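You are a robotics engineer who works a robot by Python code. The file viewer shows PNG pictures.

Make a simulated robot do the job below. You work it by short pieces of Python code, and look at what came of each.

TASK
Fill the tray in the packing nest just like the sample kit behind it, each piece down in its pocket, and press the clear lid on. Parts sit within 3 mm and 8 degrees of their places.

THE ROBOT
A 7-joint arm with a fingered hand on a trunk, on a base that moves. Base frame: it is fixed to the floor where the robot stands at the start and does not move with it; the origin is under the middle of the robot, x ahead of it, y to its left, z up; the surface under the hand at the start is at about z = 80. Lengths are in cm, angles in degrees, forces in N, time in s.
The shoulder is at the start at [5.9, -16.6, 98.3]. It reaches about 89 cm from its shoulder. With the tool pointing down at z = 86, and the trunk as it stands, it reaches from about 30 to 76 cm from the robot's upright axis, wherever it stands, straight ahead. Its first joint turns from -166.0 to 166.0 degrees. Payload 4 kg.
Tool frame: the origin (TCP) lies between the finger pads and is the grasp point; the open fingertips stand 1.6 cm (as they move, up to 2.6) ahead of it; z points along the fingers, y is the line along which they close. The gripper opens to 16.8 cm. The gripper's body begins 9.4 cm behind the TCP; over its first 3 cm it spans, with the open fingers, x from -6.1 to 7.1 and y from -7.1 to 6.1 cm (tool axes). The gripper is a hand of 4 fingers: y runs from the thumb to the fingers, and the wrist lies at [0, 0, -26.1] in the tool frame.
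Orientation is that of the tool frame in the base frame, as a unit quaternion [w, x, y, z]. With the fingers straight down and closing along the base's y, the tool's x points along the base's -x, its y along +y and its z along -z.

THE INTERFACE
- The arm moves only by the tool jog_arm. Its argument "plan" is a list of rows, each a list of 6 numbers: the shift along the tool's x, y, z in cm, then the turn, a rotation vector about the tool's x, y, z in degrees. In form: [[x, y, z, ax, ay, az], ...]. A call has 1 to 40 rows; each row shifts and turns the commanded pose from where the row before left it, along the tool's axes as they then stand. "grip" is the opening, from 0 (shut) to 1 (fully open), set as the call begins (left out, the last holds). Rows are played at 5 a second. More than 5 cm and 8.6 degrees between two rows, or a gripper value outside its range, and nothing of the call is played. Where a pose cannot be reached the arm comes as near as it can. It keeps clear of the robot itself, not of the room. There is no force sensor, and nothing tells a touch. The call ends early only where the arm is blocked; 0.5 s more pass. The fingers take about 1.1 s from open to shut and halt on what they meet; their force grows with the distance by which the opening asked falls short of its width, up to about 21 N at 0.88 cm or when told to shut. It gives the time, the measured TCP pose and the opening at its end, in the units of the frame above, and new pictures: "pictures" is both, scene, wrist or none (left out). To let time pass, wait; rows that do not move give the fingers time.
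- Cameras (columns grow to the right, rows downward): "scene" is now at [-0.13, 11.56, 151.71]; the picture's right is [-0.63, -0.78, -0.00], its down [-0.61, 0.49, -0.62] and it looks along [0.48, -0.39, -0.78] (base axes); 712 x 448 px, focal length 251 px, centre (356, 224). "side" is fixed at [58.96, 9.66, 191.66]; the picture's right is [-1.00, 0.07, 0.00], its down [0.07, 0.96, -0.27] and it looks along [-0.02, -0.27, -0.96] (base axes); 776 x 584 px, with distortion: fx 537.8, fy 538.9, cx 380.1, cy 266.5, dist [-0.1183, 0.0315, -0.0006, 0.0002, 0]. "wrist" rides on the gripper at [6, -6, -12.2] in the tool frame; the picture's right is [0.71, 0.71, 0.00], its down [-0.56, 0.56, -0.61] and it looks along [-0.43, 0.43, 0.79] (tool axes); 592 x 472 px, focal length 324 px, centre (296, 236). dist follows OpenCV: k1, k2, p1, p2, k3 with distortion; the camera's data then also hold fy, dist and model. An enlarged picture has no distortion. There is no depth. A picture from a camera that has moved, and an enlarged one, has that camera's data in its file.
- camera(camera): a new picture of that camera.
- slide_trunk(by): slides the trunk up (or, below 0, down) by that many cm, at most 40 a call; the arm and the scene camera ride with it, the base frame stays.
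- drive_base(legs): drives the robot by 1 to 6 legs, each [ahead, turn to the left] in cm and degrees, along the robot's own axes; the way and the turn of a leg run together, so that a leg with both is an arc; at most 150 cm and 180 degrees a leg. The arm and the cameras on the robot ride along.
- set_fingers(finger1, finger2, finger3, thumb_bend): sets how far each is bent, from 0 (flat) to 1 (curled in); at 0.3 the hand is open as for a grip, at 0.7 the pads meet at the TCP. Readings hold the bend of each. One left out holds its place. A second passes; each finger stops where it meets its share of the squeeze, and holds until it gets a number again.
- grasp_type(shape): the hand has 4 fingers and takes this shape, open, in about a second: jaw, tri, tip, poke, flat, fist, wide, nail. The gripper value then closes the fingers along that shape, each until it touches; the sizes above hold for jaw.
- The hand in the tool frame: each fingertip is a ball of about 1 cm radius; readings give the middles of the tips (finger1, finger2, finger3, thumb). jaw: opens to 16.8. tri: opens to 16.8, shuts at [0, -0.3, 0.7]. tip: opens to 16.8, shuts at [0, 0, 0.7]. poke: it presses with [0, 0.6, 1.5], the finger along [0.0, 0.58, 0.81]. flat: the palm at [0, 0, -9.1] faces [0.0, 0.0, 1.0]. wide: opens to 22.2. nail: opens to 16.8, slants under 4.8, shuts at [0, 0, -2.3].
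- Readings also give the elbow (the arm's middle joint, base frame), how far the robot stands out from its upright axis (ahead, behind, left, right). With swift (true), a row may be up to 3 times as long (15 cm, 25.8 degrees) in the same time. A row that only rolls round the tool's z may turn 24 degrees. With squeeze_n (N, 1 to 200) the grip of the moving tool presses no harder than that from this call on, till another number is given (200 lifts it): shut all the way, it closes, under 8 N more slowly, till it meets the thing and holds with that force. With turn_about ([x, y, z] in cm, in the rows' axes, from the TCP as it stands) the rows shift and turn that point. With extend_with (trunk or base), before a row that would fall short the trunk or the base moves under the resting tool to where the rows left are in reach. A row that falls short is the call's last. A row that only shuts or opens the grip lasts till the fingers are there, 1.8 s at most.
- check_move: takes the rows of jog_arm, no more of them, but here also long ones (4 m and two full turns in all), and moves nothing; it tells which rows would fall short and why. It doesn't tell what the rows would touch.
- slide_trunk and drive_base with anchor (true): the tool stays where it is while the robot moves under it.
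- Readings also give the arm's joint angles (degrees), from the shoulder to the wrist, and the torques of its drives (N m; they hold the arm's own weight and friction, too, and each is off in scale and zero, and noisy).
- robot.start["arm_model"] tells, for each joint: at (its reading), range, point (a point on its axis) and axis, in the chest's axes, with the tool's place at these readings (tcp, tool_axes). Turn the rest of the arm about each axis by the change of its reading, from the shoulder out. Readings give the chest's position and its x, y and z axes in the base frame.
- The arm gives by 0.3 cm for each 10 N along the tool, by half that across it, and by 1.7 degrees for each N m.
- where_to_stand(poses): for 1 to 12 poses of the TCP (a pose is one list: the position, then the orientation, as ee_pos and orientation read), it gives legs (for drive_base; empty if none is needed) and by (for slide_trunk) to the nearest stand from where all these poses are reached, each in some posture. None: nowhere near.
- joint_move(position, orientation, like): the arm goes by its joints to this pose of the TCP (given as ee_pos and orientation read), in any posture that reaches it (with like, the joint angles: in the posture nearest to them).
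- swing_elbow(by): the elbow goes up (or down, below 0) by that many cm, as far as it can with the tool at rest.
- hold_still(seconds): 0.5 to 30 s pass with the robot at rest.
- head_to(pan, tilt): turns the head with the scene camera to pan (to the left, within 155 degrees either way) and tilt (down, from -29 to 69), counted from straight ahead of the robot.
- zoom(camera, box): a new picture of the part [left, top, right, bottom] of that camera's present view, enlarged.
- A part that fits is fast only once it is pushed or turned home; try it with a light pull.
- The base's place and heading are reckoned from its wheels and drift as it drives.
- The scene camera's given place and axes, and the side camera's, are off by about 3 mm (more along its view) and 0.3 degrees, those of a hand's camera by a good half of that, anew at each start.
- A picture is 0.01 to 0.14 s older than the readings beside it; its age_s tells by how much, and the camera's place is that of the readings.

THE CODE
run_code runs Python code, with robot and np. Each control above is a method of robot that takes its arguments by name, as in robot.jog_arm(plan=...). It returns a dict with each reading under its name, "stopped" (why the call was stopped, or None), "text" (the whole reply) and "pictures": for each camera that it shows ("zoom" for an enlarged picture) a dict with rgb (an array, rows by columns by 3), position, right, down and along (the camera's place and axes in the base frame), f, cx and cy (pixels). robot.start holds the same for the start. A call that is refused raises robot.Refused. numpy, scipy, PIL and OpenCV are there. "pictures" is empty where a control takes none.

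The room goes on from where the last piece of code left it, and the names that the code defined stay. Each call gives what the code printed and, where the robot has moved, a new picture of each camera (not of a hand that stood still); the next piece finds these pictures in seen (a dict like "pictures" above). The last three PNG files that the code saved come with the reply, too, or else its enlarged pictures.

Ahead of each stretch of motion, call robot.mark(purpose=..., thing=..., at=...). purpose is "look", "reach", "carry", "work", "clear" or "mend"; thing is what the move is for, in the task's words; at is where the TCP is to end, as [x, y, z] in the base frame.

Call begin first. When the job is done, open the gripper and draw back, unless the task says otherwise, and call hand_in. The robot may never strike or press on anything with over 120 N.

Request:
begin()

```text
The code runs in /workdir/runs/start0.
clock: 0.0
ee_pos: [24.83, -40.67, 110.57]
orientation: [0.001, 0.0, 1.0, 0.0]
finger_gap: 16.79
shape: jaw
bend: [0.3, 0.3, 0.3, 0.3]
fingertips: [[9.32, -0.04, 0.75], [-0.03, 9.26, 0.74], [-9.25, -0.04, 0.61], [0.01, -9.28, 0.63]]
joint angles: [90.2, -38.3, -3.4, 92.6, -0.7, 90.8, -141.3]
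joint torques: [-0.18, -0.79, -6.62, -7.71, 0.04, -0.09, 0.04]
elbow: [7.23, -18.14, 132.86]
trunk travel left (down, up): [-54.7, 4.3]
robot x, y, heading: [0.18, -0.31, 0.1]
stands out: [35.4, 25.5, 26.7, 51.2]
chest position: [0.11, 0.07, 106.21]
chest axes: [[1.0, 0.0, 0.0], [0.0, 1.0, 0.0001], [0.0, -0.0001, 1.0]]
head pan, tilt: [-38.8, 51.7]
at 0 s; pictures: scene, wrist, side
```

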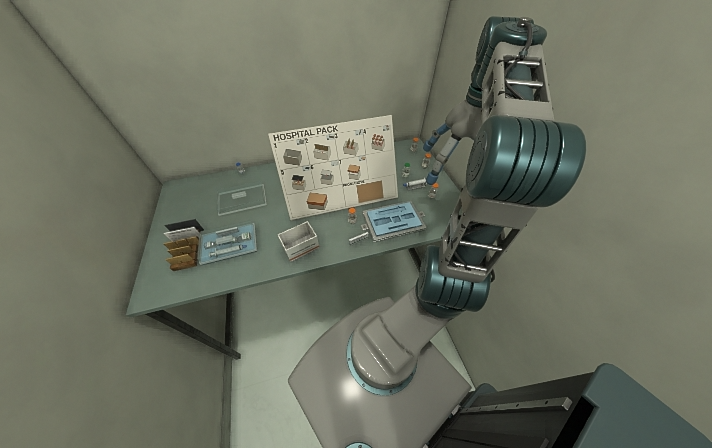

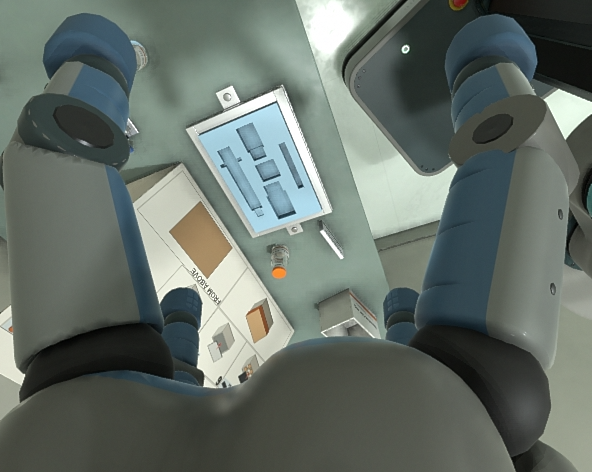

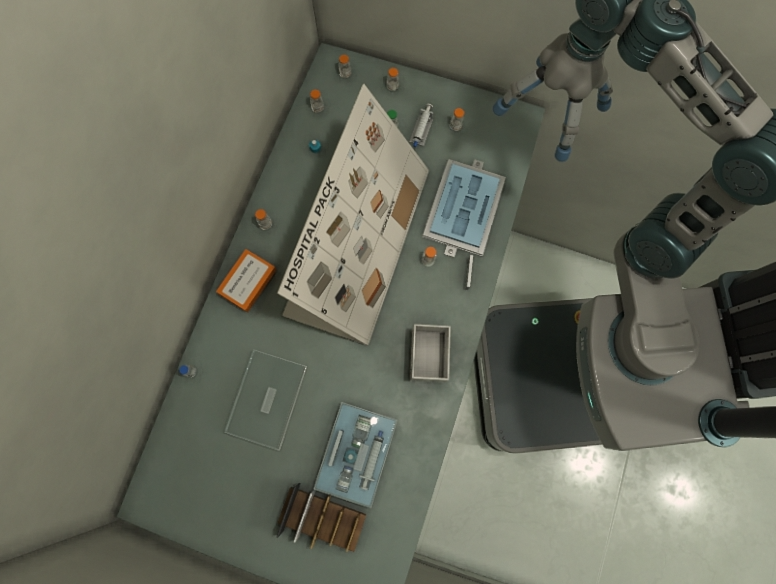

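```python
from PIL import Image
print(robot.start.keys())
print(robot.start['arm_model'])
for k,v in robot.start['pictures'].items():
    print(k,{a:b for a,b in v.items() if a!='rgb'})
z=robot.zoom(camera='side',box=[400,140,540,300])
z=robot.zoom(camera='side',box=[290,385,430,525])
z=robot.zoom(camera='side',box=[290,40,490,190])
```

```text
dict_keys(['stopped', 'text', 'clock', 'ee_pos', 'orientation', 'finger_gap', 'shape', 'bend', 'fingertips', 'joint angles', 'joint torques', 'elbow', 'trunk travel left (down, up)', 'robot x, y, heading', 'stands out', 'chest position', 'chest axes', 'head pan, tilt', 'pictures', 'arm_model'])
{'at': [90.24, -38.28, -3.39, 92.61, -0.67, 90.79, -141.28], 'range': [[-164.0, 164.0], [-135.0, 135.0], [-84.0, 118.0], [2.0, 147.0], [-84.0, 84.0], [-115.0, 115.0], [-172.0, 172.0]], 'point': [[6.0, 0.01, -15.97], [5.93, -16.59, -7.97], [5.93, -16.59, 0.01], [7.19, -18.19, 26.4], [20.19, -34.81, 30.29], [24.87, -40.65, 30.39], [24.87, -40.66, 23.39]], 'axis': [[0.0, -0.0001, -1.0], [0.0, -0.0001, -1.0], [0.7876, 0.6162, -0.0001], [0.7876, 0.6162, -0.0001], [0.0084, -0.0109, -0.9999], [0.7803, 0.6254, -0.0002], [-0.0002, -0.0002, -1.0]], 'slides': [False, False, False, False, False, False, False], 'tcp': [24.87, -40.66, 4.31], 'tool_axes': [[-1.0, 0.0001, 0.0002], [0.0001, 1.0, -0.0002], [-0.0002, -0.0002, -1.0]]}
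scene {'position': array([-1.3000e-01,  1.1560e+01,  1.5171e+02]), 'right': array([-6.269e-01, -7.791e-01, -1.000e-04]), 'down': array([-0.6113,  0.492 , -0.6198]), 'along': array([ 0.4829, -0.3885, -0.7847]), 'f': 250.7, 'cx': 356.0, 'cy': 224.0, 'age_s': 0.034}
wrist {'position': array([ 18.88, -46.67, 122.64]), 'right': array([-0.7078,  0.7064,  0.001 ]), 'down': array([0.5578, 0.5582, 0.6141]), 'along': array([ 0.4332,  0.4354, -0.7892]), 'f': 324.5, 'cx': 296.0, 'cy': 236.0, 'age_s': 0.028}
side {'position': array([ 58.96,   9.66, 191.66]), 'right': array([-0.9975,  0.0702,  0.    ]), 'down': array([ 0.0675,  0.96  , -0.2718]), 'along': array([-0.0191, -0.2712, -0.9623]), 'f': 537.8, 'cx': 380.1, 'cy': 266.5, 'fy': 538.9, 'dist': array([-0.1183,  0.0315, -0.0006,  0.0002,  0.    ]), 'model': 'radial', 'age_s': 0.094}
at 0 s; pictures: 002_zoom.png, 003_zoom.png, 004_zoom.png
```

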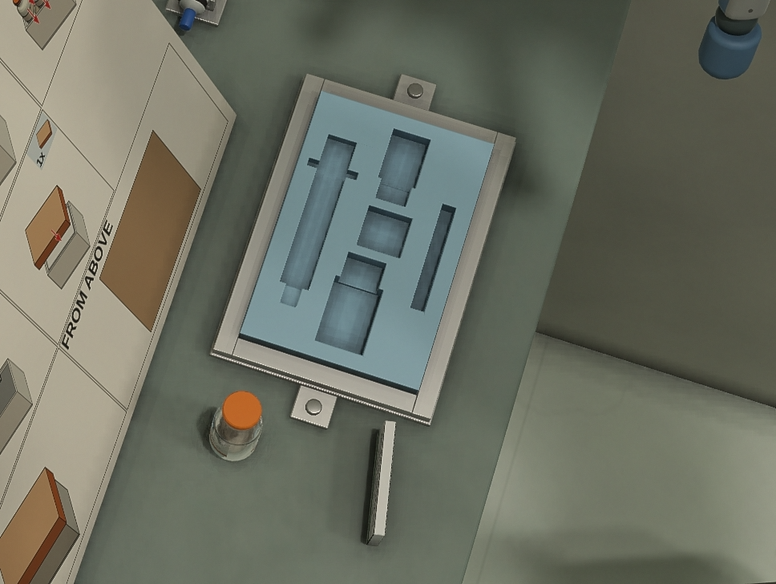

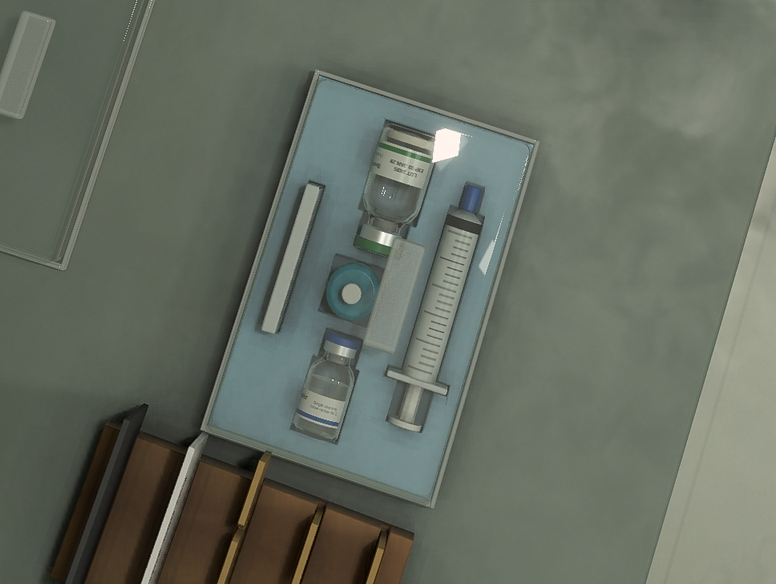

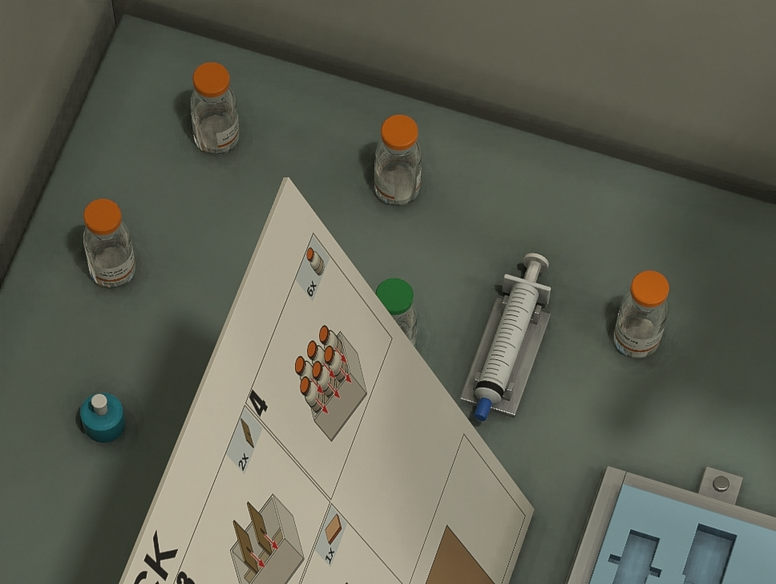

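```python
z=robot.zoom(camera='side',box=[160,320,340,460])
z=robot.zoom(camera='scene',box=[330,120,470,250])
z=robot.zoom(camera='scene',box=[150,150,290,280])
```

```text
at 0 s; pictures: 005_zoom.png, 006_zoom.png, 007_zoom.png
```

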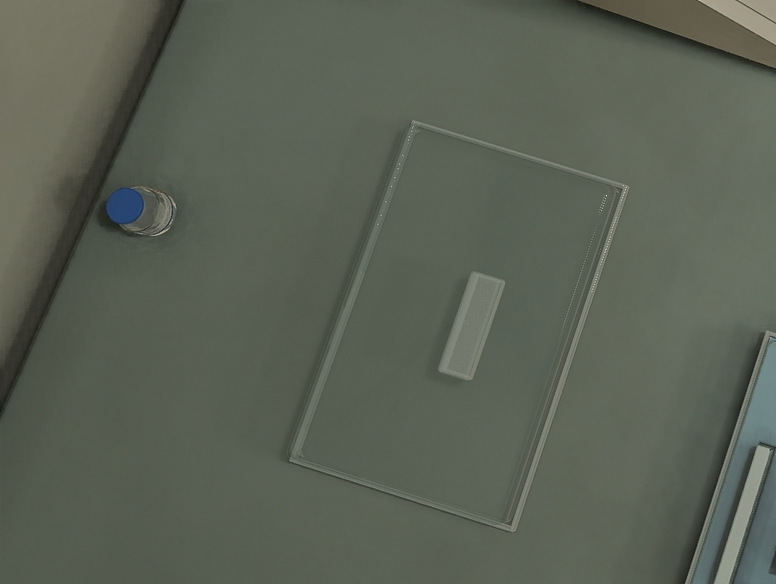

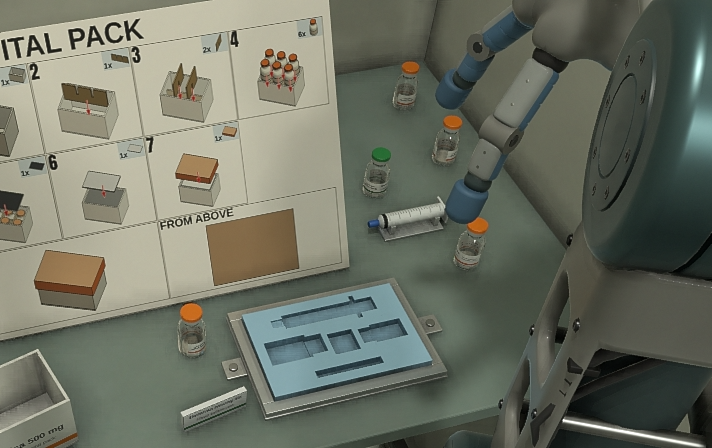

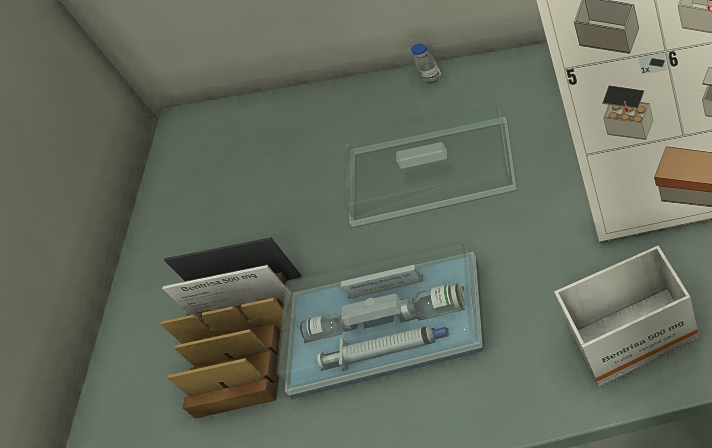

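```python
import cv2, pickle
from scipy.spatial.transform import Rotation as Rot
np.set_printoptions(precision=2,suppress=True,linewidth=160)
def ray(c,u,v):
    f=c['f']; fy=c.get('fy',f)
    if 'dist' in c:
        K=np.array([[f,0,c['cx']],[0,fy,c['cy']],[0,0,1.]])
        x,y=cv2.undistortPoints(np.array([[[u,v]]],float),K,np.array(c['dist'],float))[0,0]
    else:
        x=(u-c['cx'])/f; y=(v-c['cy'])/fy
    d=np.array(c['right'])*x+np.array(c['down'])*y+np.array(c['along'])
    return np.array(c['position'],float),d/np.linalg.norm(d)
def onz(c,u,v,z):
    p,d=ray(c,u,v); return p+d*(z-p[2])/d[2]
def proj(c,P):
    P=np.atleast_2d(np.array(P,float))-c['position']
    x=P@c['right']; y=P@c['down']; w=P@c['along']
    x=x/w;y=y/w
    if 'dist' in c:
        k1,k2,p1,p2,k3=c['dist']; r2=x*x+y*y; s=1+k1*r2+k2*r2**2+k3*r2**3
        x,y=x*s+2*p1*x*y+p2*(r2+2*x*x), y*s+p1*(r2+2*y*y)+2*p2*x*y
    return np.c_[c['f']*x+c['cx'],c.get('fy',c['f'])*y+c['cy']]
def tri(*obs):
    A=np.zeros((3,3));b=np.zeros(3);R=[]
    for c,u,v in obs:
        p,d=ray(c,u,v);M=np.eye(3)-np.outer(d,d);A+=M;b+=M@p;R.append((p,M))
    X=np.linalg.solve(A,b)
    return X,[round(float(np.linalg.norm(M@(X-p))),2) for p,M in R]
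Z={}
def zoom(name,cam,box):
    z=robot.zoom(camera=cam,box=box)['pictures']['zoom']; Z[name]=z; return z
S0=robot.start['pictures']
z=zoom('nest_side','side',[405,150,535,265])
print({a:b for a,b in z.items() if a!='rgb'})
z=zoom('nest_scene','scene',[340,180,440,255])
print({a:b for a,b in z.items() if a!='rgb'})
z=zoom('nest_wrist','wrist',[170,70,370,290])
print({a:b for a,b in z.items() if a!='rgb'})
```

```text
{'position': array([ 58.96,   9.66, 191.66]), 'right': array([-1.  ,  0.07,  0.  ]), 'down': array([ 0.07,  0.96, -0.27]), 'along': array([-0.02, -0.27, -0.96]), 'f': 2694.0, 'cx': -68.4, 'cy': 590.8, 'age_s': 0.094}
{'position': array([ -0.13,  11.56, 151.71]), 'right': array([-0.63, -0.78, -0.  ]), 'down': array([-0.61,  0.49, -0.62]), 'along': array([ 0.48, -0.39, -0.78]), 'f': 1497.4, 'cx': 152.9, 'cy': 262.8, 'age_s': 0.034}
{'position': array([ 18.88, -46.67, 122.64]), 'right': array([-0.71,  0.71,  0.  ]), 'down': array([0.56, 0.56, 0.61]), 'along': array([ 0.43,  0.44, -0.79]), 'f': 696.2, 'cx': 351.8, 'cy': 356.1, 'age_s': 0.028}
at 0 s; pictures: 008_zoom.png, 009_zoom.png, 010_zoom.png
```

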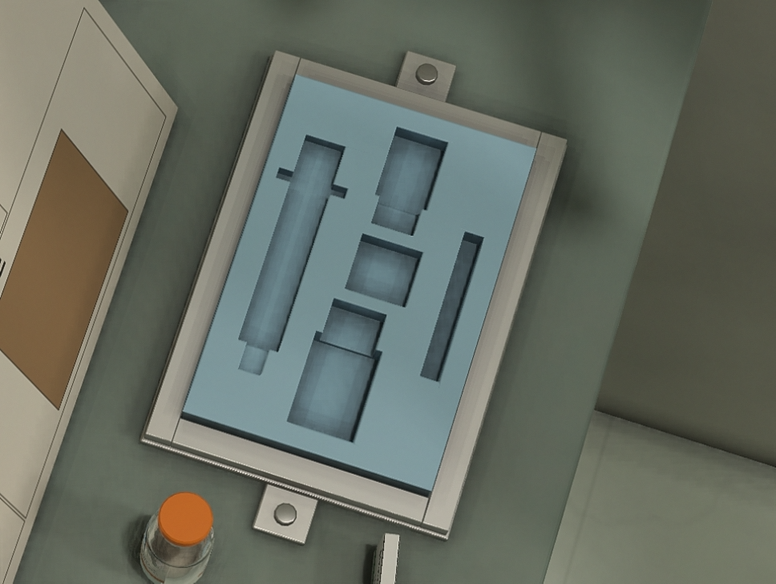

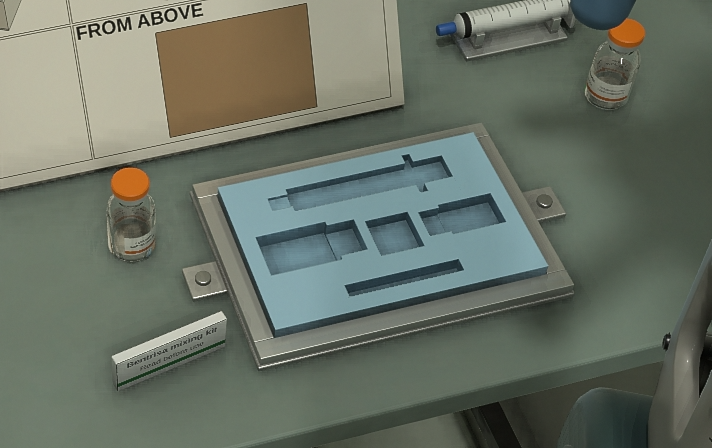

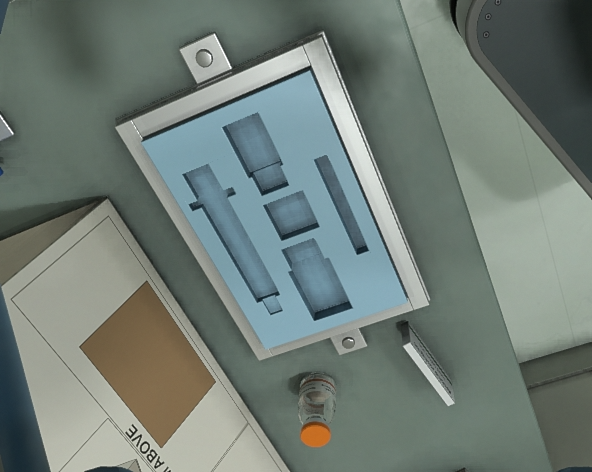

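```python
a,b,c=Z['nest_side'],Z['nest_scene'],Z['nest_wrist']
pts={'A':[(298,74),(473,132),(142,140)],'B':[(535,148),(547,268),(310,69)],'C':[(431,490),(276,330),(407,303)],'D':[(182,412),(218,186),(272,347)],
'bolt1':[(426,73),(544,200),(204,57)],'bolt2':[(285,514),(203,277),(349,343)],'orange':[(186,518),(130,181),(316,435)]}
T={}
for k,(p,q,r) in pts.items():
    X,e=tri((a,*p),(b,*q),(c,*r)); T[k]=X
    print(k,X,e,tri((a,*p),(b,*q)),tri((a,*p),(c,*r)),tri((b,*q),(c,*r)))
print(np.linalg.norm(T['A']-T['B']),np.linalg.norm(T['B']-T['C']),np.linalg.norm(T['C']-T['D']),np.linalg.norm(T['D']-T['A']))
z=zoom('samp_side','side',[300,395,420,515])
z=zoom('samp_scene','scene',[185,210,275,275])
z=zoom('right_scene','scene',[385,130,455,205])
```

```text
A [ 38.42 -44.69  82.04] [0.65, 0.71, 0.08] (array([ 38.42, -44.84,  81.83]), [0.68, 0.68]) (array([ 38.71, -44.49,  81.36]), [0.14, 0.14]) (array([ 37.85, -44.69,  83.04]), [0.14, 0.14])
B [ 28.29 -40.37  81.8 ] [0.56, 0.7, 0.22] (array([ 28.19, -40.61,  81.4 ]), [0.61, 0.61]) (array([ 28.54, -40.14,  81.27]), [0.12, 0.12]) (array([ 27.99, -40.48,  82.53]), [0.34, 0.34])
C [ 34.94 -24.85  81.86] [0.59, 0.68, 0.25] (array([ 34.85, -24.98,  81.49]), [0.61, 0.61]) (array([ 35.2 , -24.47,  81.49]), [0.18, 0.18]) (array([ 34.64, -25.18,  82.44]), [0.3, 0.3])
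D [ 45.02 -29.09  81.92] [0.68, 0.76, 0.28] (array([ 45.19, -29.29,  81.71]), [0.7, 0.7]) (array([ 45.3 , -28.69,  81.21]), [0.09, 0.09]) (array([ 44.28, -29.33,  82.87]), [0.1, 0.1])
bolt1 [ 32.39 -44.93  80.8 ] [0.65, 0.74, 0.15] (array([ 32.35, -45.15,  80.48]), [0.68, 0.68]) (array([ 32.67, -44.73,  80.1 ]), [0.13, 0.13]) (array([ 31.94, -44.94,  81.77]), [0.27, 0.27])
bolt2 [ 41.07 -24.61  80.67] [0.63, 0.67, 0.11] (array([ 41.06, -24.71,  80.42]), [0.64, 0.64]) (array([ 41.33, -24.22,  80.2 ]), [0.14, 0.14]) (array([ 40.65, -24.95,  81.35]), [0.16, 0.16])
orange [ 46.01 -23.12  85.94] [0.62, 0.63, 0.03] (array([ 46.02, -23.15,  85.86]), [0.62, 0.62]) (array([ 46.26, -22.73,  85.5 ]), [0.14, 0.14]) (array([ 45.57, -23.48,  86.52]), [0.04, 0.04])
11.016234685611566 16.886997791109877 10.940803674622154 16.936371949095097
at 0 s; pictures: 011_zoom.png, 012_zoom.png, 013_zoom.png
```

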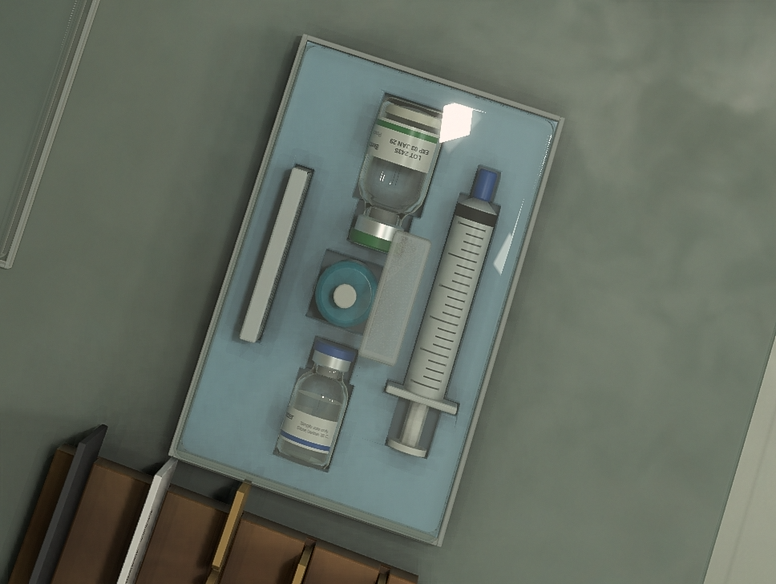

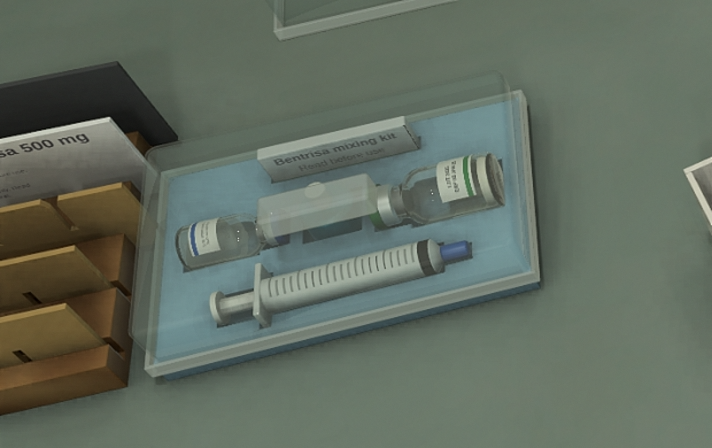

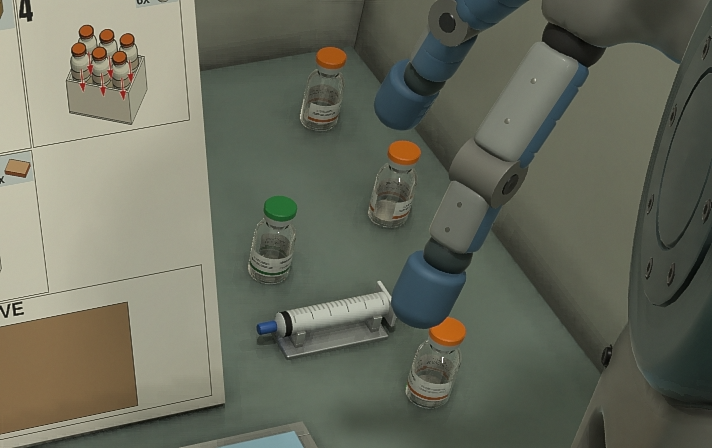

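```python
z=zoom('hand_side','side',[470,10,650,180])
z=zoom('hand_scene','scene',[400,60,520,200])
z=zoom('right_side','side',[340,75,470,172])
```

```text
at 0 s; pictures: 014_zoom.png, 015_zoom.png, 016_zoom.png
```

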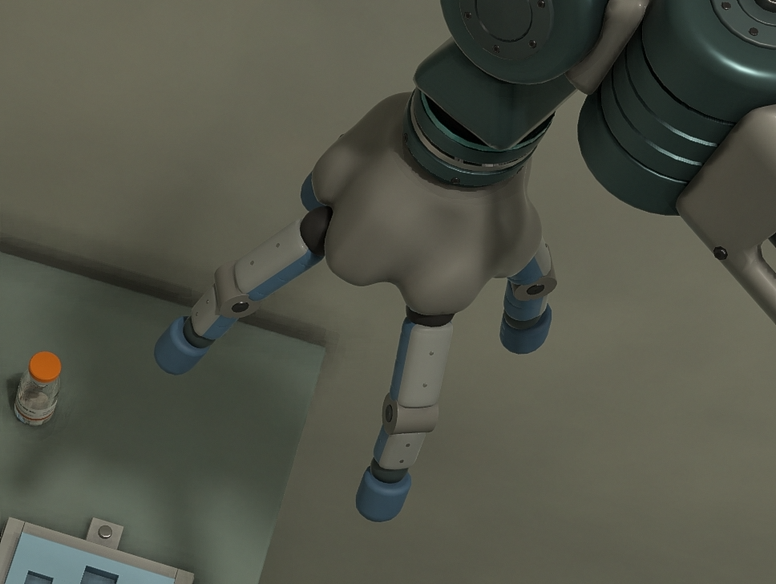

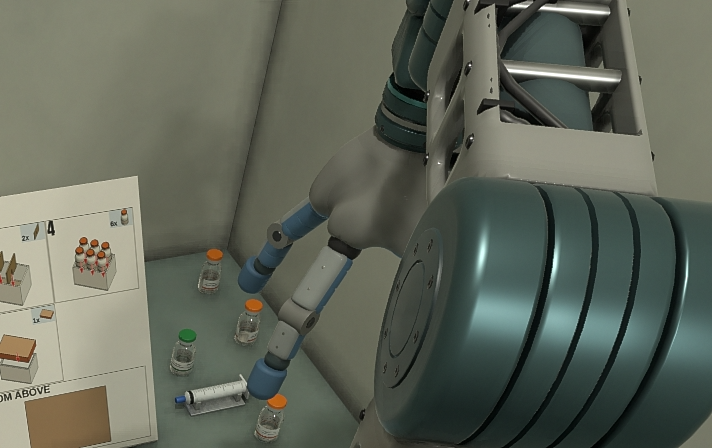

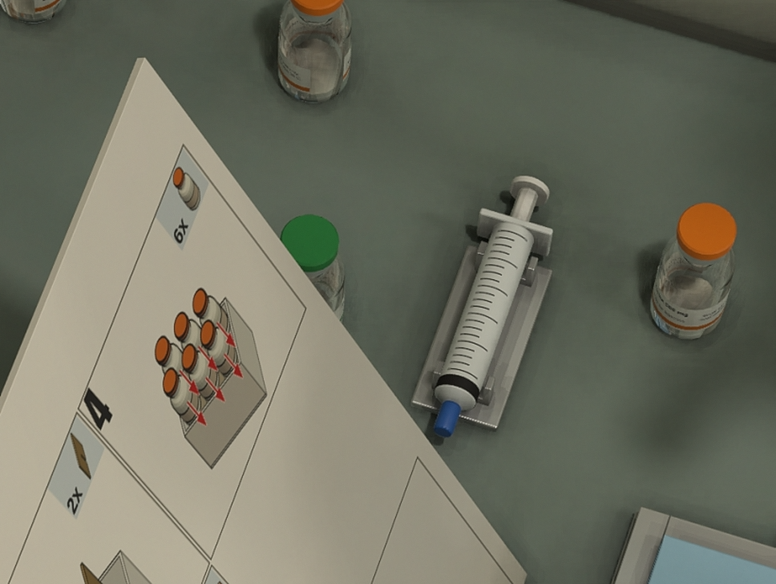

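```python
z=zoom('lid_side','side',[205,340,335,455])
z=zoom('lid_scene','scene',[200,155,285,222])
z=zoom('leaf_side','side',[400,220,530,317])
```

```text
at 0 s; pictures: 017_zoom.png, 018_zoom.png, 019_zoom.png
```

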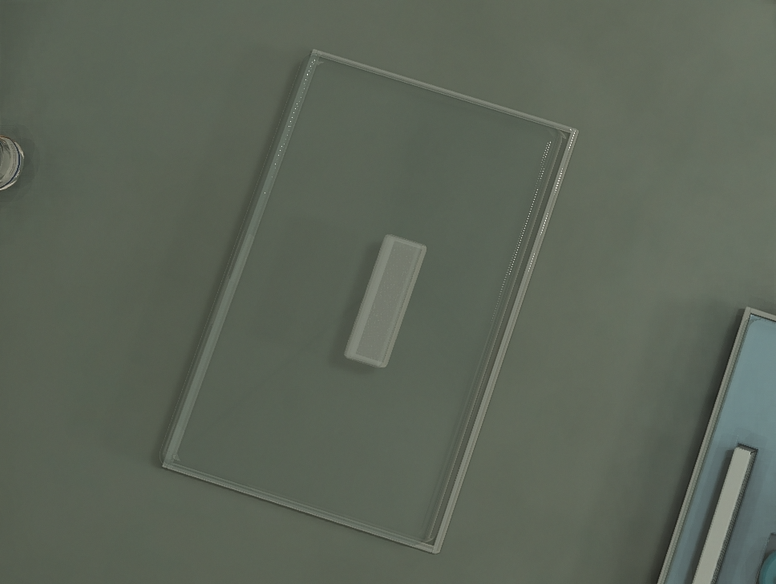

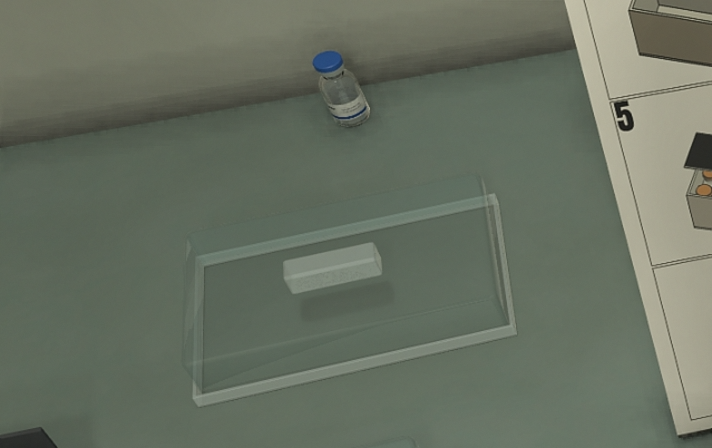

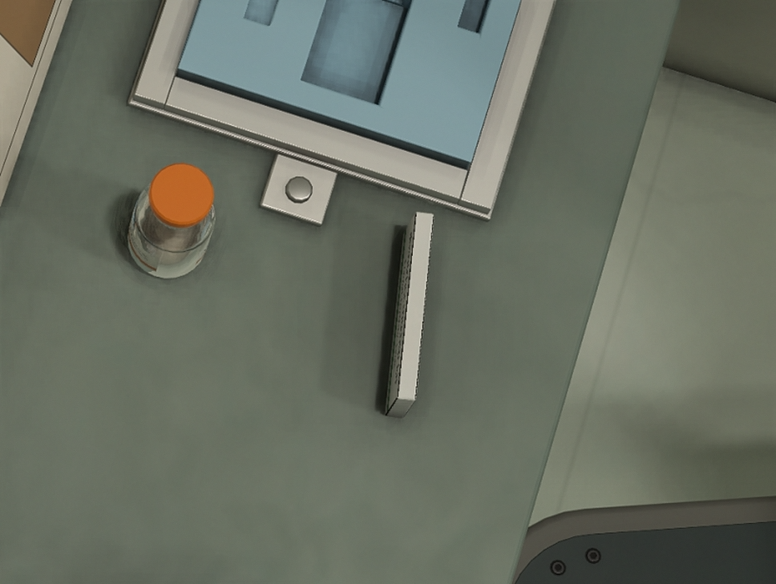

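```python
z=zoom('far_side','side',[285,40,415,170])
z=zoom('board_side','side',[200,70,460,360])
z=zoom('board_scene','scene',[255,105,415,230])
```

```text
at 0 s; pictures: 020_zoom.png, 021_zoom.png, 022_zoom.png
```

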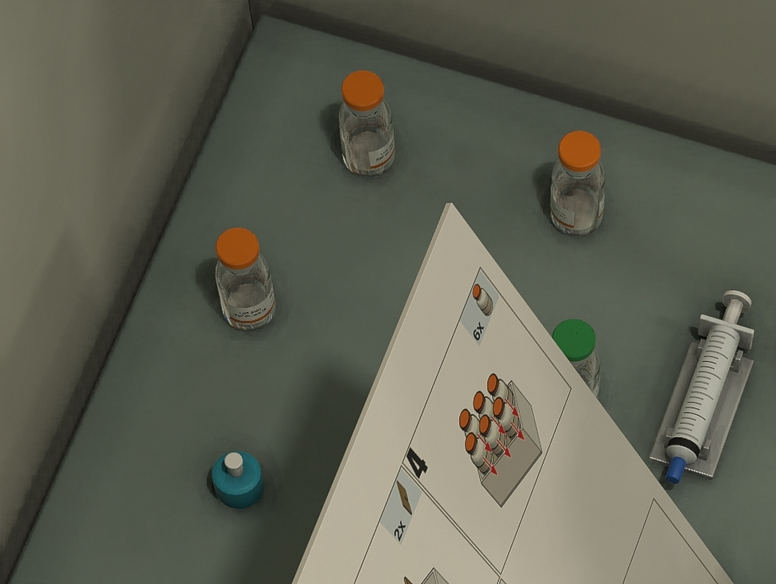

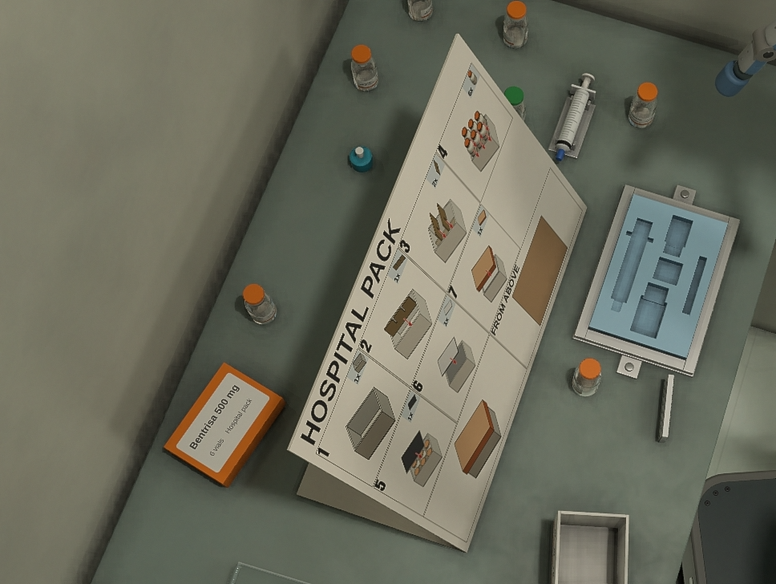

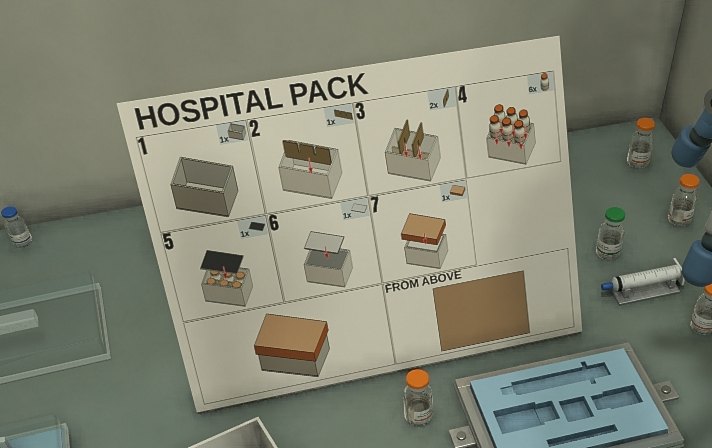

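```python
z=zoom('box_side','side',[370,300,500,400])
z=zoom('box_scene','scene',[265,210,345,270])
z=zoom('blue_side','side',[140,320,270,420])
```

```text
at 0 s; pictures: 023_zoom.png, 024_zoom.png, 025_zoom.png
```

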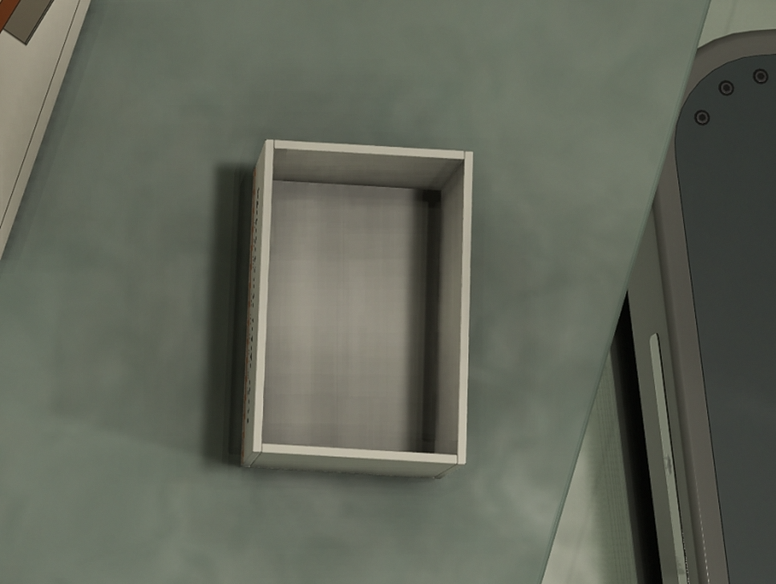

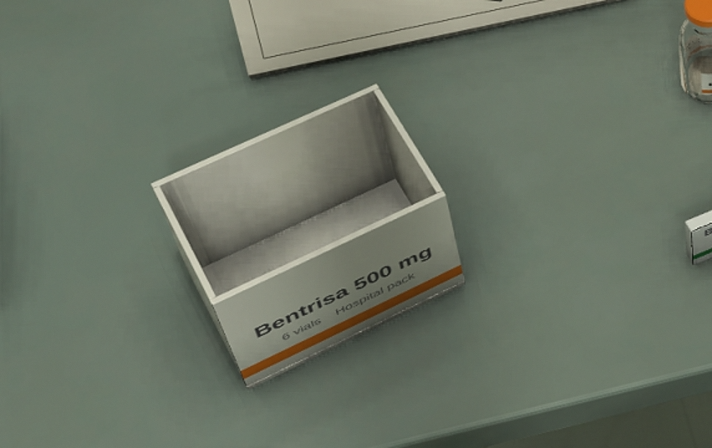

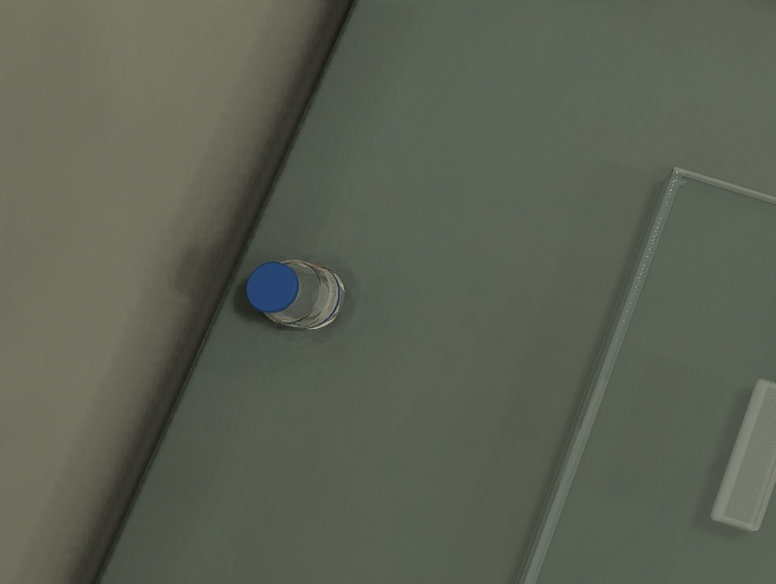

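```python
from scipy.optimize import least_squares
def q2R(q): return Rot.from_quat([q[1],q[2],q[3],q[0]]).as_matrix()
def R2q(R):
    x,y,z,w=Rot.from_matrix(R).as_quat(); return [w,x,y,z]
st=robot.start
R0=q2R(st['orientation']);p0=np.array(st['ee_pos'])
tips0=np.array(st['fingertips'])@R0.T+p0
print(tips0)
print(proj(Z['hand_side'],tips0)); print(proj(Z['hand_scene'],tips0)); print(proj(S0['wrist'],tips0))
for n in Z: Z[n]['cam']=n.split('_')[-1]
for n in S0: S0[n]['cam']=n
def corr(c,d):
    # d: rotvec(3, rad, camera axes), shift(3, camera axes)
    M=np.c_[c['right'],c['down'],c['along']]
    M2=M@Rot.from_rotvec(d[:3]).as_matrix()
    o=dict(c); o['right'],o['down'],o['along']=M2.T; o['position']=np.array(c['position'])+M@d[3:6]
    return o
OB={}
def ob(name,*l):
    OB.setdefault(name,[]).extend([(Z[n] if isinstance(n,str) else n,u,v) for n,u,v in l])
for k,(p,q,r) in pts.items(): ob(k,('nest_side',*p),('nest_scene',*q),('nest_wrist',*r))
ob('green',('right_side',310,240),('right_scene',281,207))
ob('or1',('right_side',707,229),('right_scene',448,330))
ob('or2',('far_side',580,149),('right_scene',404,151))
ob('or3',('far_side',363,88),('right_scene',331,56))
ob('blue',('blue_side',271,287),('lid_scene',327,60))
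ob('bx1',('box_side',266,140),('box_scene',377,85))
ob('bx2',('box_side',473,152),('box_scene',444,193))
ob('bx3',('box_side',466,463),('box_scene',213,305))
ob('bx4',('box_side',252,451),('box_scene',152,185))
ob('bd_tr',('board_side',458,35),('board_scene',559,37))
ob('bd_tl',('board_side',290,449),('board_scene',117,103))
ob('bd_bl',('board_side',467,550),('board_scene',197,411))
ob('bd_br',('nest_side',178,106),('nest_scene',404,105),('nest_wrist',107,199))
ob('br1',('nest_side',62,129),('nest_scene',306,3),('nest_wrist',80,347))
ob('br2',('nest_side',127,211),('nest_scene',317,107),('nest_wrist',148,281))
ob('br3',('nest_side',58,409),('nest_scene',170,137),('nest_wrist',216,382))
ob('lf1',('leaf_side',425,212),('nest_scene',223,313),('nest_wrist',407,342))
ob('lf2',('leaf_side',406,400),('nest_scene',114,359),('nest_wrist',452,403))
KN=[] # known points
def BA(OB,KN,cams=('side','scene','wrist'),sig=1.0,verbose=True):
    names=list(OB); X0=np.array([tri(*OB[n])[0] for n in names])
    nc=len(cams)
    pri={'side':[.3,.3,.3,.3,.3,.6],'scene':[.3,.3,.3,.3,.3,.6],'wrist':[.17,.17,.17,.17,.17,.35]}
    def res(x,det=False):
        D={c:np.r_[np.radians(x[6*i:6*i+3]),x[6*i+3:6*i+6]] for i,c in enumerate(cams)}
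        X=x[6*nc:].reshape(-1,3); r=[]; cache={}
        def cc(c):
            if id(c) not in cache: cache[id(c)]=corr(c,D[c['cam']])
            return cache[id(c)]
        for n,P in zip(names,X):
            e=[(proj(cc(c),P)[0]-[u,v]) for c,u,v in OB[n]]
            if det: print(n,P,np.array(e).ravel())
            r+= [q/sig for q in e]
        for c,u,v,P,s in KN:
            e=proj(cc(c),P)[0]-[u,v]; r.append(e/s)
            if det: print('known',e)
        for i,c in enumerate(cams): r.append(x[6*i:6*i+6]/np.array(pri[c.rstrip('0123456789')]))
        return np.concatenate(r)
    s=least_squares(res,np.r_[np.zeros(6*nc),X0.ravel()],loss='soft_l1',f_scale=2)
    if verbose: res(s.x,True)
    x=s.x
    cov=np.linalg.inv(s.jac.T@s.jac); sd=np.sqrt(np.diag(cov))
    for i,c in enumerate(cams): print(c,x[6*i:6*i+6],sd[6*i:6*i+6])
    return {c:np.r_[np.radians(x[6*i:6*i+3]),x[6*i+3:6*i+6]] for i,c in enumerate(cams)},dict(zip(names,x[6*nc:].reshape(-1,3))),dict(zip(names,sd[6*nc:].reshape(-1,3)))
CAL,PT,SD=BA(OB,KN)
print(SD['A'])
```

```text
[[ 15.51 -40.71 109.8 ]
 [ 24.86 -31.41 109.83]
 [ 34.08 -40.71 109.98]
 [ 24.82 -49.95 109.94]]
[[520.94 327.05]
 [379.03 491.51]
 [183.33 346.27]
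 [326.07 190.9 ]]
[[431.55 401.94]
 [255.1  388.62]
 [245.51 285.38]
 [400.06 295.7 ]]
[[485.54  50.65]
 [405.59 302.9 ]
 [184.94 304.22]
 [106.13  52.49]]
A [ 38.67 -44.69  81.7 ] [-0.38 -0.3   0.88  0.89  0.05  0.88]
B [ 28.48 -40.36  81.52] [ 0.11  1.15  0.4  -1.09 -0.18 -0.47]
C [ 35.08 -24.74  81.7 ] [-0.02  0.14 -0.73 -1.33  1.05 -1.77]
D [ 45.35 -29.06  81.65] [ 0.74 -0.36 -0.53  2.   -5.45  1.27]
bolt1 [ 32.62 -44.95  80.43] [ 0.02 -0.12  0.2   0.41 -0.22  0.35]
bolt2 [ 41.25 -24.48  80.53] [ 0.1  -0.22 -0.48 -0.03  0.08 -0.25]
orange [ 46.19 -22.97  85.86] [-0.26 -0.36  0.06  0.49  0.32  0.39]
green [ 51.66 -55.87  85.79] [ 0.05 -0.14 -0.23  0.13]
or1 [ 36.51 -55.32  85.74] [ 0.13 -0.33 -0.52  0.29]
or2 [ 50.5  -67.04  85.87] [ 0.03 -0.08 -0.1   0.05]
or3 [ 61.71 -71.54  85.95] [ 0.   -0.01 -0.01  0.01]
blue [97.51 -2.3  84.57] [-0.    0.01  0.02 -0.01]
bx1 [50.93 -8.04 86.78] [ 0.01 -0.07 -0.08  0.05]
bx2 [43.95 -7.09 87.03] [-0.01  0.17  0.18 -0.1 ]
bx3 [45.25  3.22 86.83] [-0.    0.06  0.06 -0.03]
bx4 [52.31  2.32 86.72] [ 0.   -0.11 -0.12  0.07]
bd_tr [ 57.78 -49.82 106.3 ] [ 0.07 -0.18 -0.17  0.09]
bd_tl [ 74.04 -11.29 106.53] [-0.07  0.69  0.64 -0.36]
bd_bl [60.34 -5.5  80.69] [-0.04  0.68  0.55 -0.31]
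bd_br [ 44.04 -44.01  80.53] [-0.22  0.7   0.36 -1.77  0.66 -0.87]
br1 [ 49.95 -40.01  87.4 ] [-0.24  0.02  0.27 -0.35  0.53 -0.16]
br2 [ 46.86 -38.69  81.4 ] [ 0.51  0.29 -0.71 -0.51 -0.54 -0.59]
br3 [ 50.71 -29.62  81.45] [ 0.06  0.23 -0.06 -0.57  0.16 -0.49]
lf1 [ 37.18 -22.64  82.7 ] [-0.37 -0.04  1.06  0.86 -0.09  1.31]
lf2 [ 38.64 -15.82  82.64] [-0.09 -0.78 -0.66  0.89  0.13  0.39]
side [ 0.21  0.   -0.   -0.01 -0.02  0.13] [0.17 0.16 0.15 0.26 0.25 0.46]
scene [-0.09 -0.42 -0.04 -0.16  0.1   0.34] [0.17 0.19 0.16 0.23 0.25 0.35]
wrist [-0.02  0.01  0.05 -0.01 -0.   -0.3 ] [0.16 0.15 0.14 0.16 0.16 0.3 ]
[0.25 0.23 0.42]
at 0 s; pictures: none, as the robot has not moved
```

```python
def C(n):
    c=Z[n] if isinstance(n,str) else n
    return corr(c,CAL[c['cam']])
ang=np.radians(-22.95)
Vv=np.array([np.cos(ang),np.sin(ang),0]);Uv=np.array([-np.sin(ang),np.cos(ang),0]);Zv=np.array([0,0,1.])
TF=np.c_[Vv,Uv,Zv]
def tf(P): return np.array(P)@TF
def bf(P): return np.array(P)@TF.T
for k,v in PT.items(): print(k,tf(v))
sd=C(S0['side']); sc=C(S0['scene'])
for n,(u,v) in {'tab far right':(320,43),'tab far left':(118,518),'tab near right':(546,108),'near edge':(408,580),'near edge2':(490,305),'left edge':(265,583),'easel back':(283,316)}.items(): print(n,tf(onz(sd,u,v,80)))
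for n,(u,v) in {'tab far left':(162,184),'near left':(127,315),'near edge':(440,241)}.items(): print('sc',n,tf(onz(sc,u,v,80)))
print('adapter',tf(onz(C('far_side'),234,461,82.8)),tf(onz(C('far_side'),239,487,80)))
print('or4',tf(onz(C('far_side'),238,246,85.8)),'or5',tf(onz(C('board_side'),254,294,85.8)))
for n,(u,v) in {'b1':(535,302),'b2':(480,330),'b3':(490,450),'b4':(600,445)}.items(): print(n,onz(sd,u,v,25))
z=zoom('robot_side','side',[460,230,776,480])
z=zoom('robot_scene','scene',[220,240,560,448])
```

```text
A [ 53.04 -26.07  81.7 ]
B [ 41.96 -26.06  81.52]
C [41.95 -9.1  81.7 ]
D [53.09 -9.07 81.65]
bolt1 [ 47.57 -28.67  80.43]
bolt2 [47.53 -6.46 80.53]
orange [51.49 -3.14 85.86]
green [ 69.36 -31.3   85.79]
or1 [ 55.19 -36.71  85.74]
or2 [ 72.64 -42.04  85.87]
or3 [ 84.72 -41.81  85.95]
blue [90.69 35.9  84.57]
bx1 [50.03 12.45 86.78]
bx2 [43.23 10.61 87.03]
bx3 [40.42 20.61 86.83]
bx4 [47.26 22.53 86.72]
bd_tr [ 72.63 -23.34 106.3 ]
bd_tl [ 72.58  18.47 106.53]
bd_bl [57.71 18.47 80.69]
bd_br [ 57.71 -23.36  80.53]
br1 [ 61.6  -17.37  87.4 ]
br2 [ 58.24 -17.36  81.4 ]
br3 [58.24 -7.5  81.45]
lf1 [43.07 -6.35 82.7 ]
lf2 [41.75  0.5  82.64]
tab far right [ 94.04 -48.52  80.  ]
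tab far left [93.48 67.91 80.  ]
tab near right [ 35.95 -48.85  80.  ]
near edge [35.63 58.87 80.  ]
near edge2 [36.05  2.08 80.  ]
left edge [61.35 68.56 80.  ]
easel back [76.79 18.54 80.  ]
sc tab far left [92.29 68.13 80.  ]
sc near left [35.87 67.21 80.  ]
sc near edge [ 34.76 -29.76  80.  ]
adapter [ 84.32 -20.48  82.8 ] [ 84.39 -20.47  80.  ]
or4 [ 87.64 -30.76  85.8 ] or5 [87.97  0.59 85.8 ]
b1 [  7.09 -22.75  25.  ]
b2 [ 25.83 -15.17  25.  ]
b3 [26.86 21.09 25.  ]
b4 [-6.95 22.78 25.  ]
at 0 s; pictures: 026_zoom.png, 027_zoom.png
```

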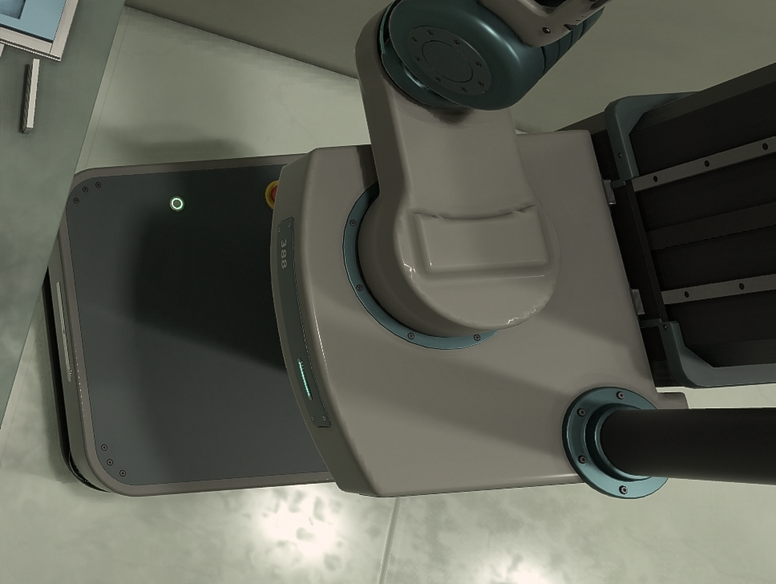

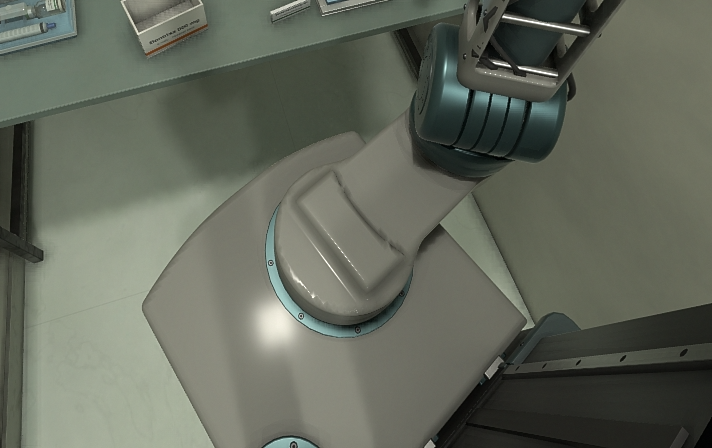

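```python
def totool(P,R=R0,p=p0): return (np.array(P)-p)@R
X,e=tri((C('hand_side'),240,306),(C('hand_scene'),277,236)); print('f3 mid cap',totool(X),e)
X,e=tri((C('hand_side'),177,348),(C('hand_scene'),252,277)); print('f3 tip',totool(X),e)
X,e=tri((C('hand_side'),381,495),(C('hand_scene'),265,380)); print('f2 tip',totool(X),e)
X,e=tri((C('hand_side'),430,308),(C('hand_scene'),345,240)); print('f2 base',totool(X),e)
X,e=tri((C('hand_side'),322,228),(C('hand_scene'),328,205)); print('f3 base',totool(X),e)
def onplane(c,u,v,P,n):
    p,d=ray(c,u,v); return p+d*((np.array(P)-p)@n)/(d@n)
for off in (0.9,1.1):
    print(totool(onplane(C(S0['wrist']),493,129,p0+R0@[0,-off,0],R0[:,1])),totool(onplane(C(S0['wrist']),88,124,p0+R0@[off,0,0],R0[:,0])))
print(proj(C('hand_side'),tips0)); print(proj(C('hand_scene'),tips0))
z=zoom('f_wrist','wrist',[380,0,592,260])
z=zoom('f_side','side',[480,60,620,170])
z=zoom('f_scene','scene',[410,100,490,190])
```

```text
f3 mid cap [-7.72  0.87 -4.85] [0.03, 0.03]
f3 tip [-9.67 -0.16  0.41] [0.07, 0.07]
f2 tip [-0.12  9.33  0.26] [0.01, 0.01]
f2 base [-0.23  4.55 -9.56] [0.09, 0.09]
f3 base [-4.65 -0.35 -8.66] [0.38, 0.38]
[ 7.46 -0.9  -4.7 ] [ 0.9  -7.7  -4.84]
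[ 7.4  -1.1  -4.99] [ 1.1  -7.64 -5.13]
[[521.29 333.41]
 [379.56 497.77]
 [183.59 352.59]
 [326.19 197.4 ]]
[[443.64 398.37]
 [265.06 385.06]
 [255.1  281.26]
 [411.39 291.41]]
at 0 s; pictures: 028_zoom.png, 029_zoom.png, 030_zoom.png
```

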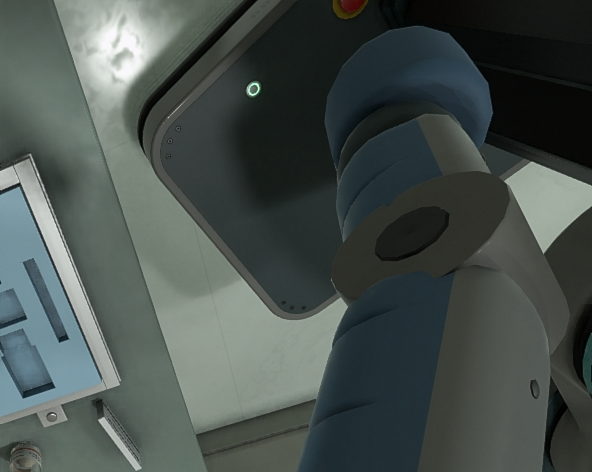

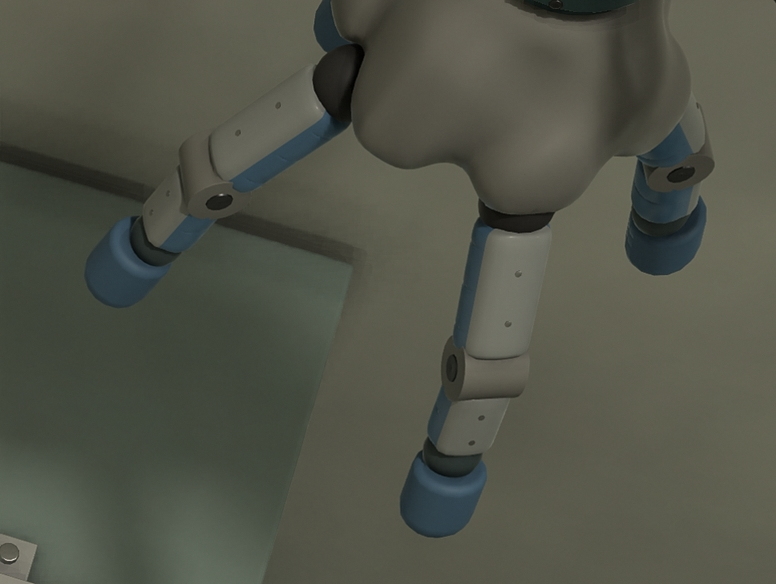

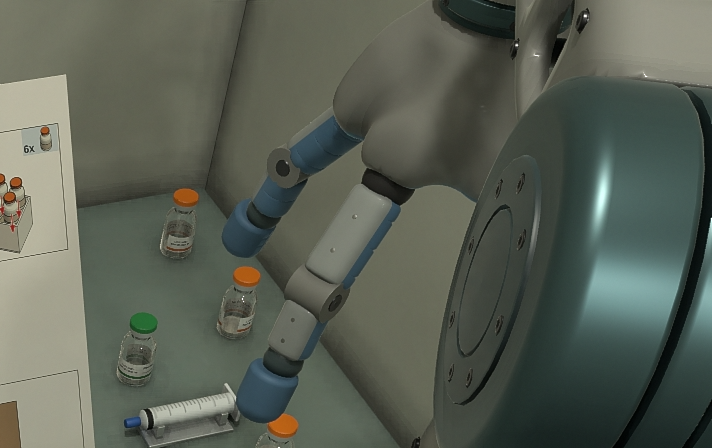

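```python
from PIL import ImageDraw
def ortho(c,v0,v1,u0,u1,z,s=50,grid=1,name=None):
    # picture: right = -U, up = +V  (as seen from the robot)
    W=int((u1-u0)*s);H=int((v1-v0)*s)
    uu,vv=np.meshgrid(u1-(np.arange(W)+.5)/s,v1-(np.arange(H)+.5)/s)
    P=bf(np.c_[vv.ravel(),uu.ravel(),np.full(W*H,z)])
    m=proj(c,P).reshape(H,W,2).astype(np.float32)-0.5
    im=Image.fromarray(cv2.remap(np.asarray(c['rgb']),m[...,0],m[...,1],cv2.INTER_CUBIC))
    if grid:
        d=ImageDraw.Draw(im)
        for u in np.arange(np.ceil(u0),u1,grid):
            x=(u1-u)*s; d.line([x,0,x,8],fill=(255,255,0)); d.text((x-8,9),'%g'%u,fill=(255,255,0))
            for v in np.arange(np.ceil(v0),v1,grid):
                y=(v1-v)*s; d.ellipse([x-1,y-1,x+1,y+1],fill=(255,0,0))
        for v in np.arange(np.ceil(v0),v1,grid):
            y=(v1-v)*s; d.line([0,y,8,y],fill=(255,255,0)); d.text((10,y-5),'%g'%v,fill=(255,255,0))
    if name: im.save(name)
    return im
ortho(C('nest_side'),40,55,-28,-7,81.65,name='o1.png')
ortho(C('nest_scene'),40,55,-28,-7,81.65,name='o2.png')
ortho(C('samp_side'),45,60,31,52,81.3,name='o3.png')
```

```text
at 0 s; pictures: o1.png, o2.png, o3.png
```

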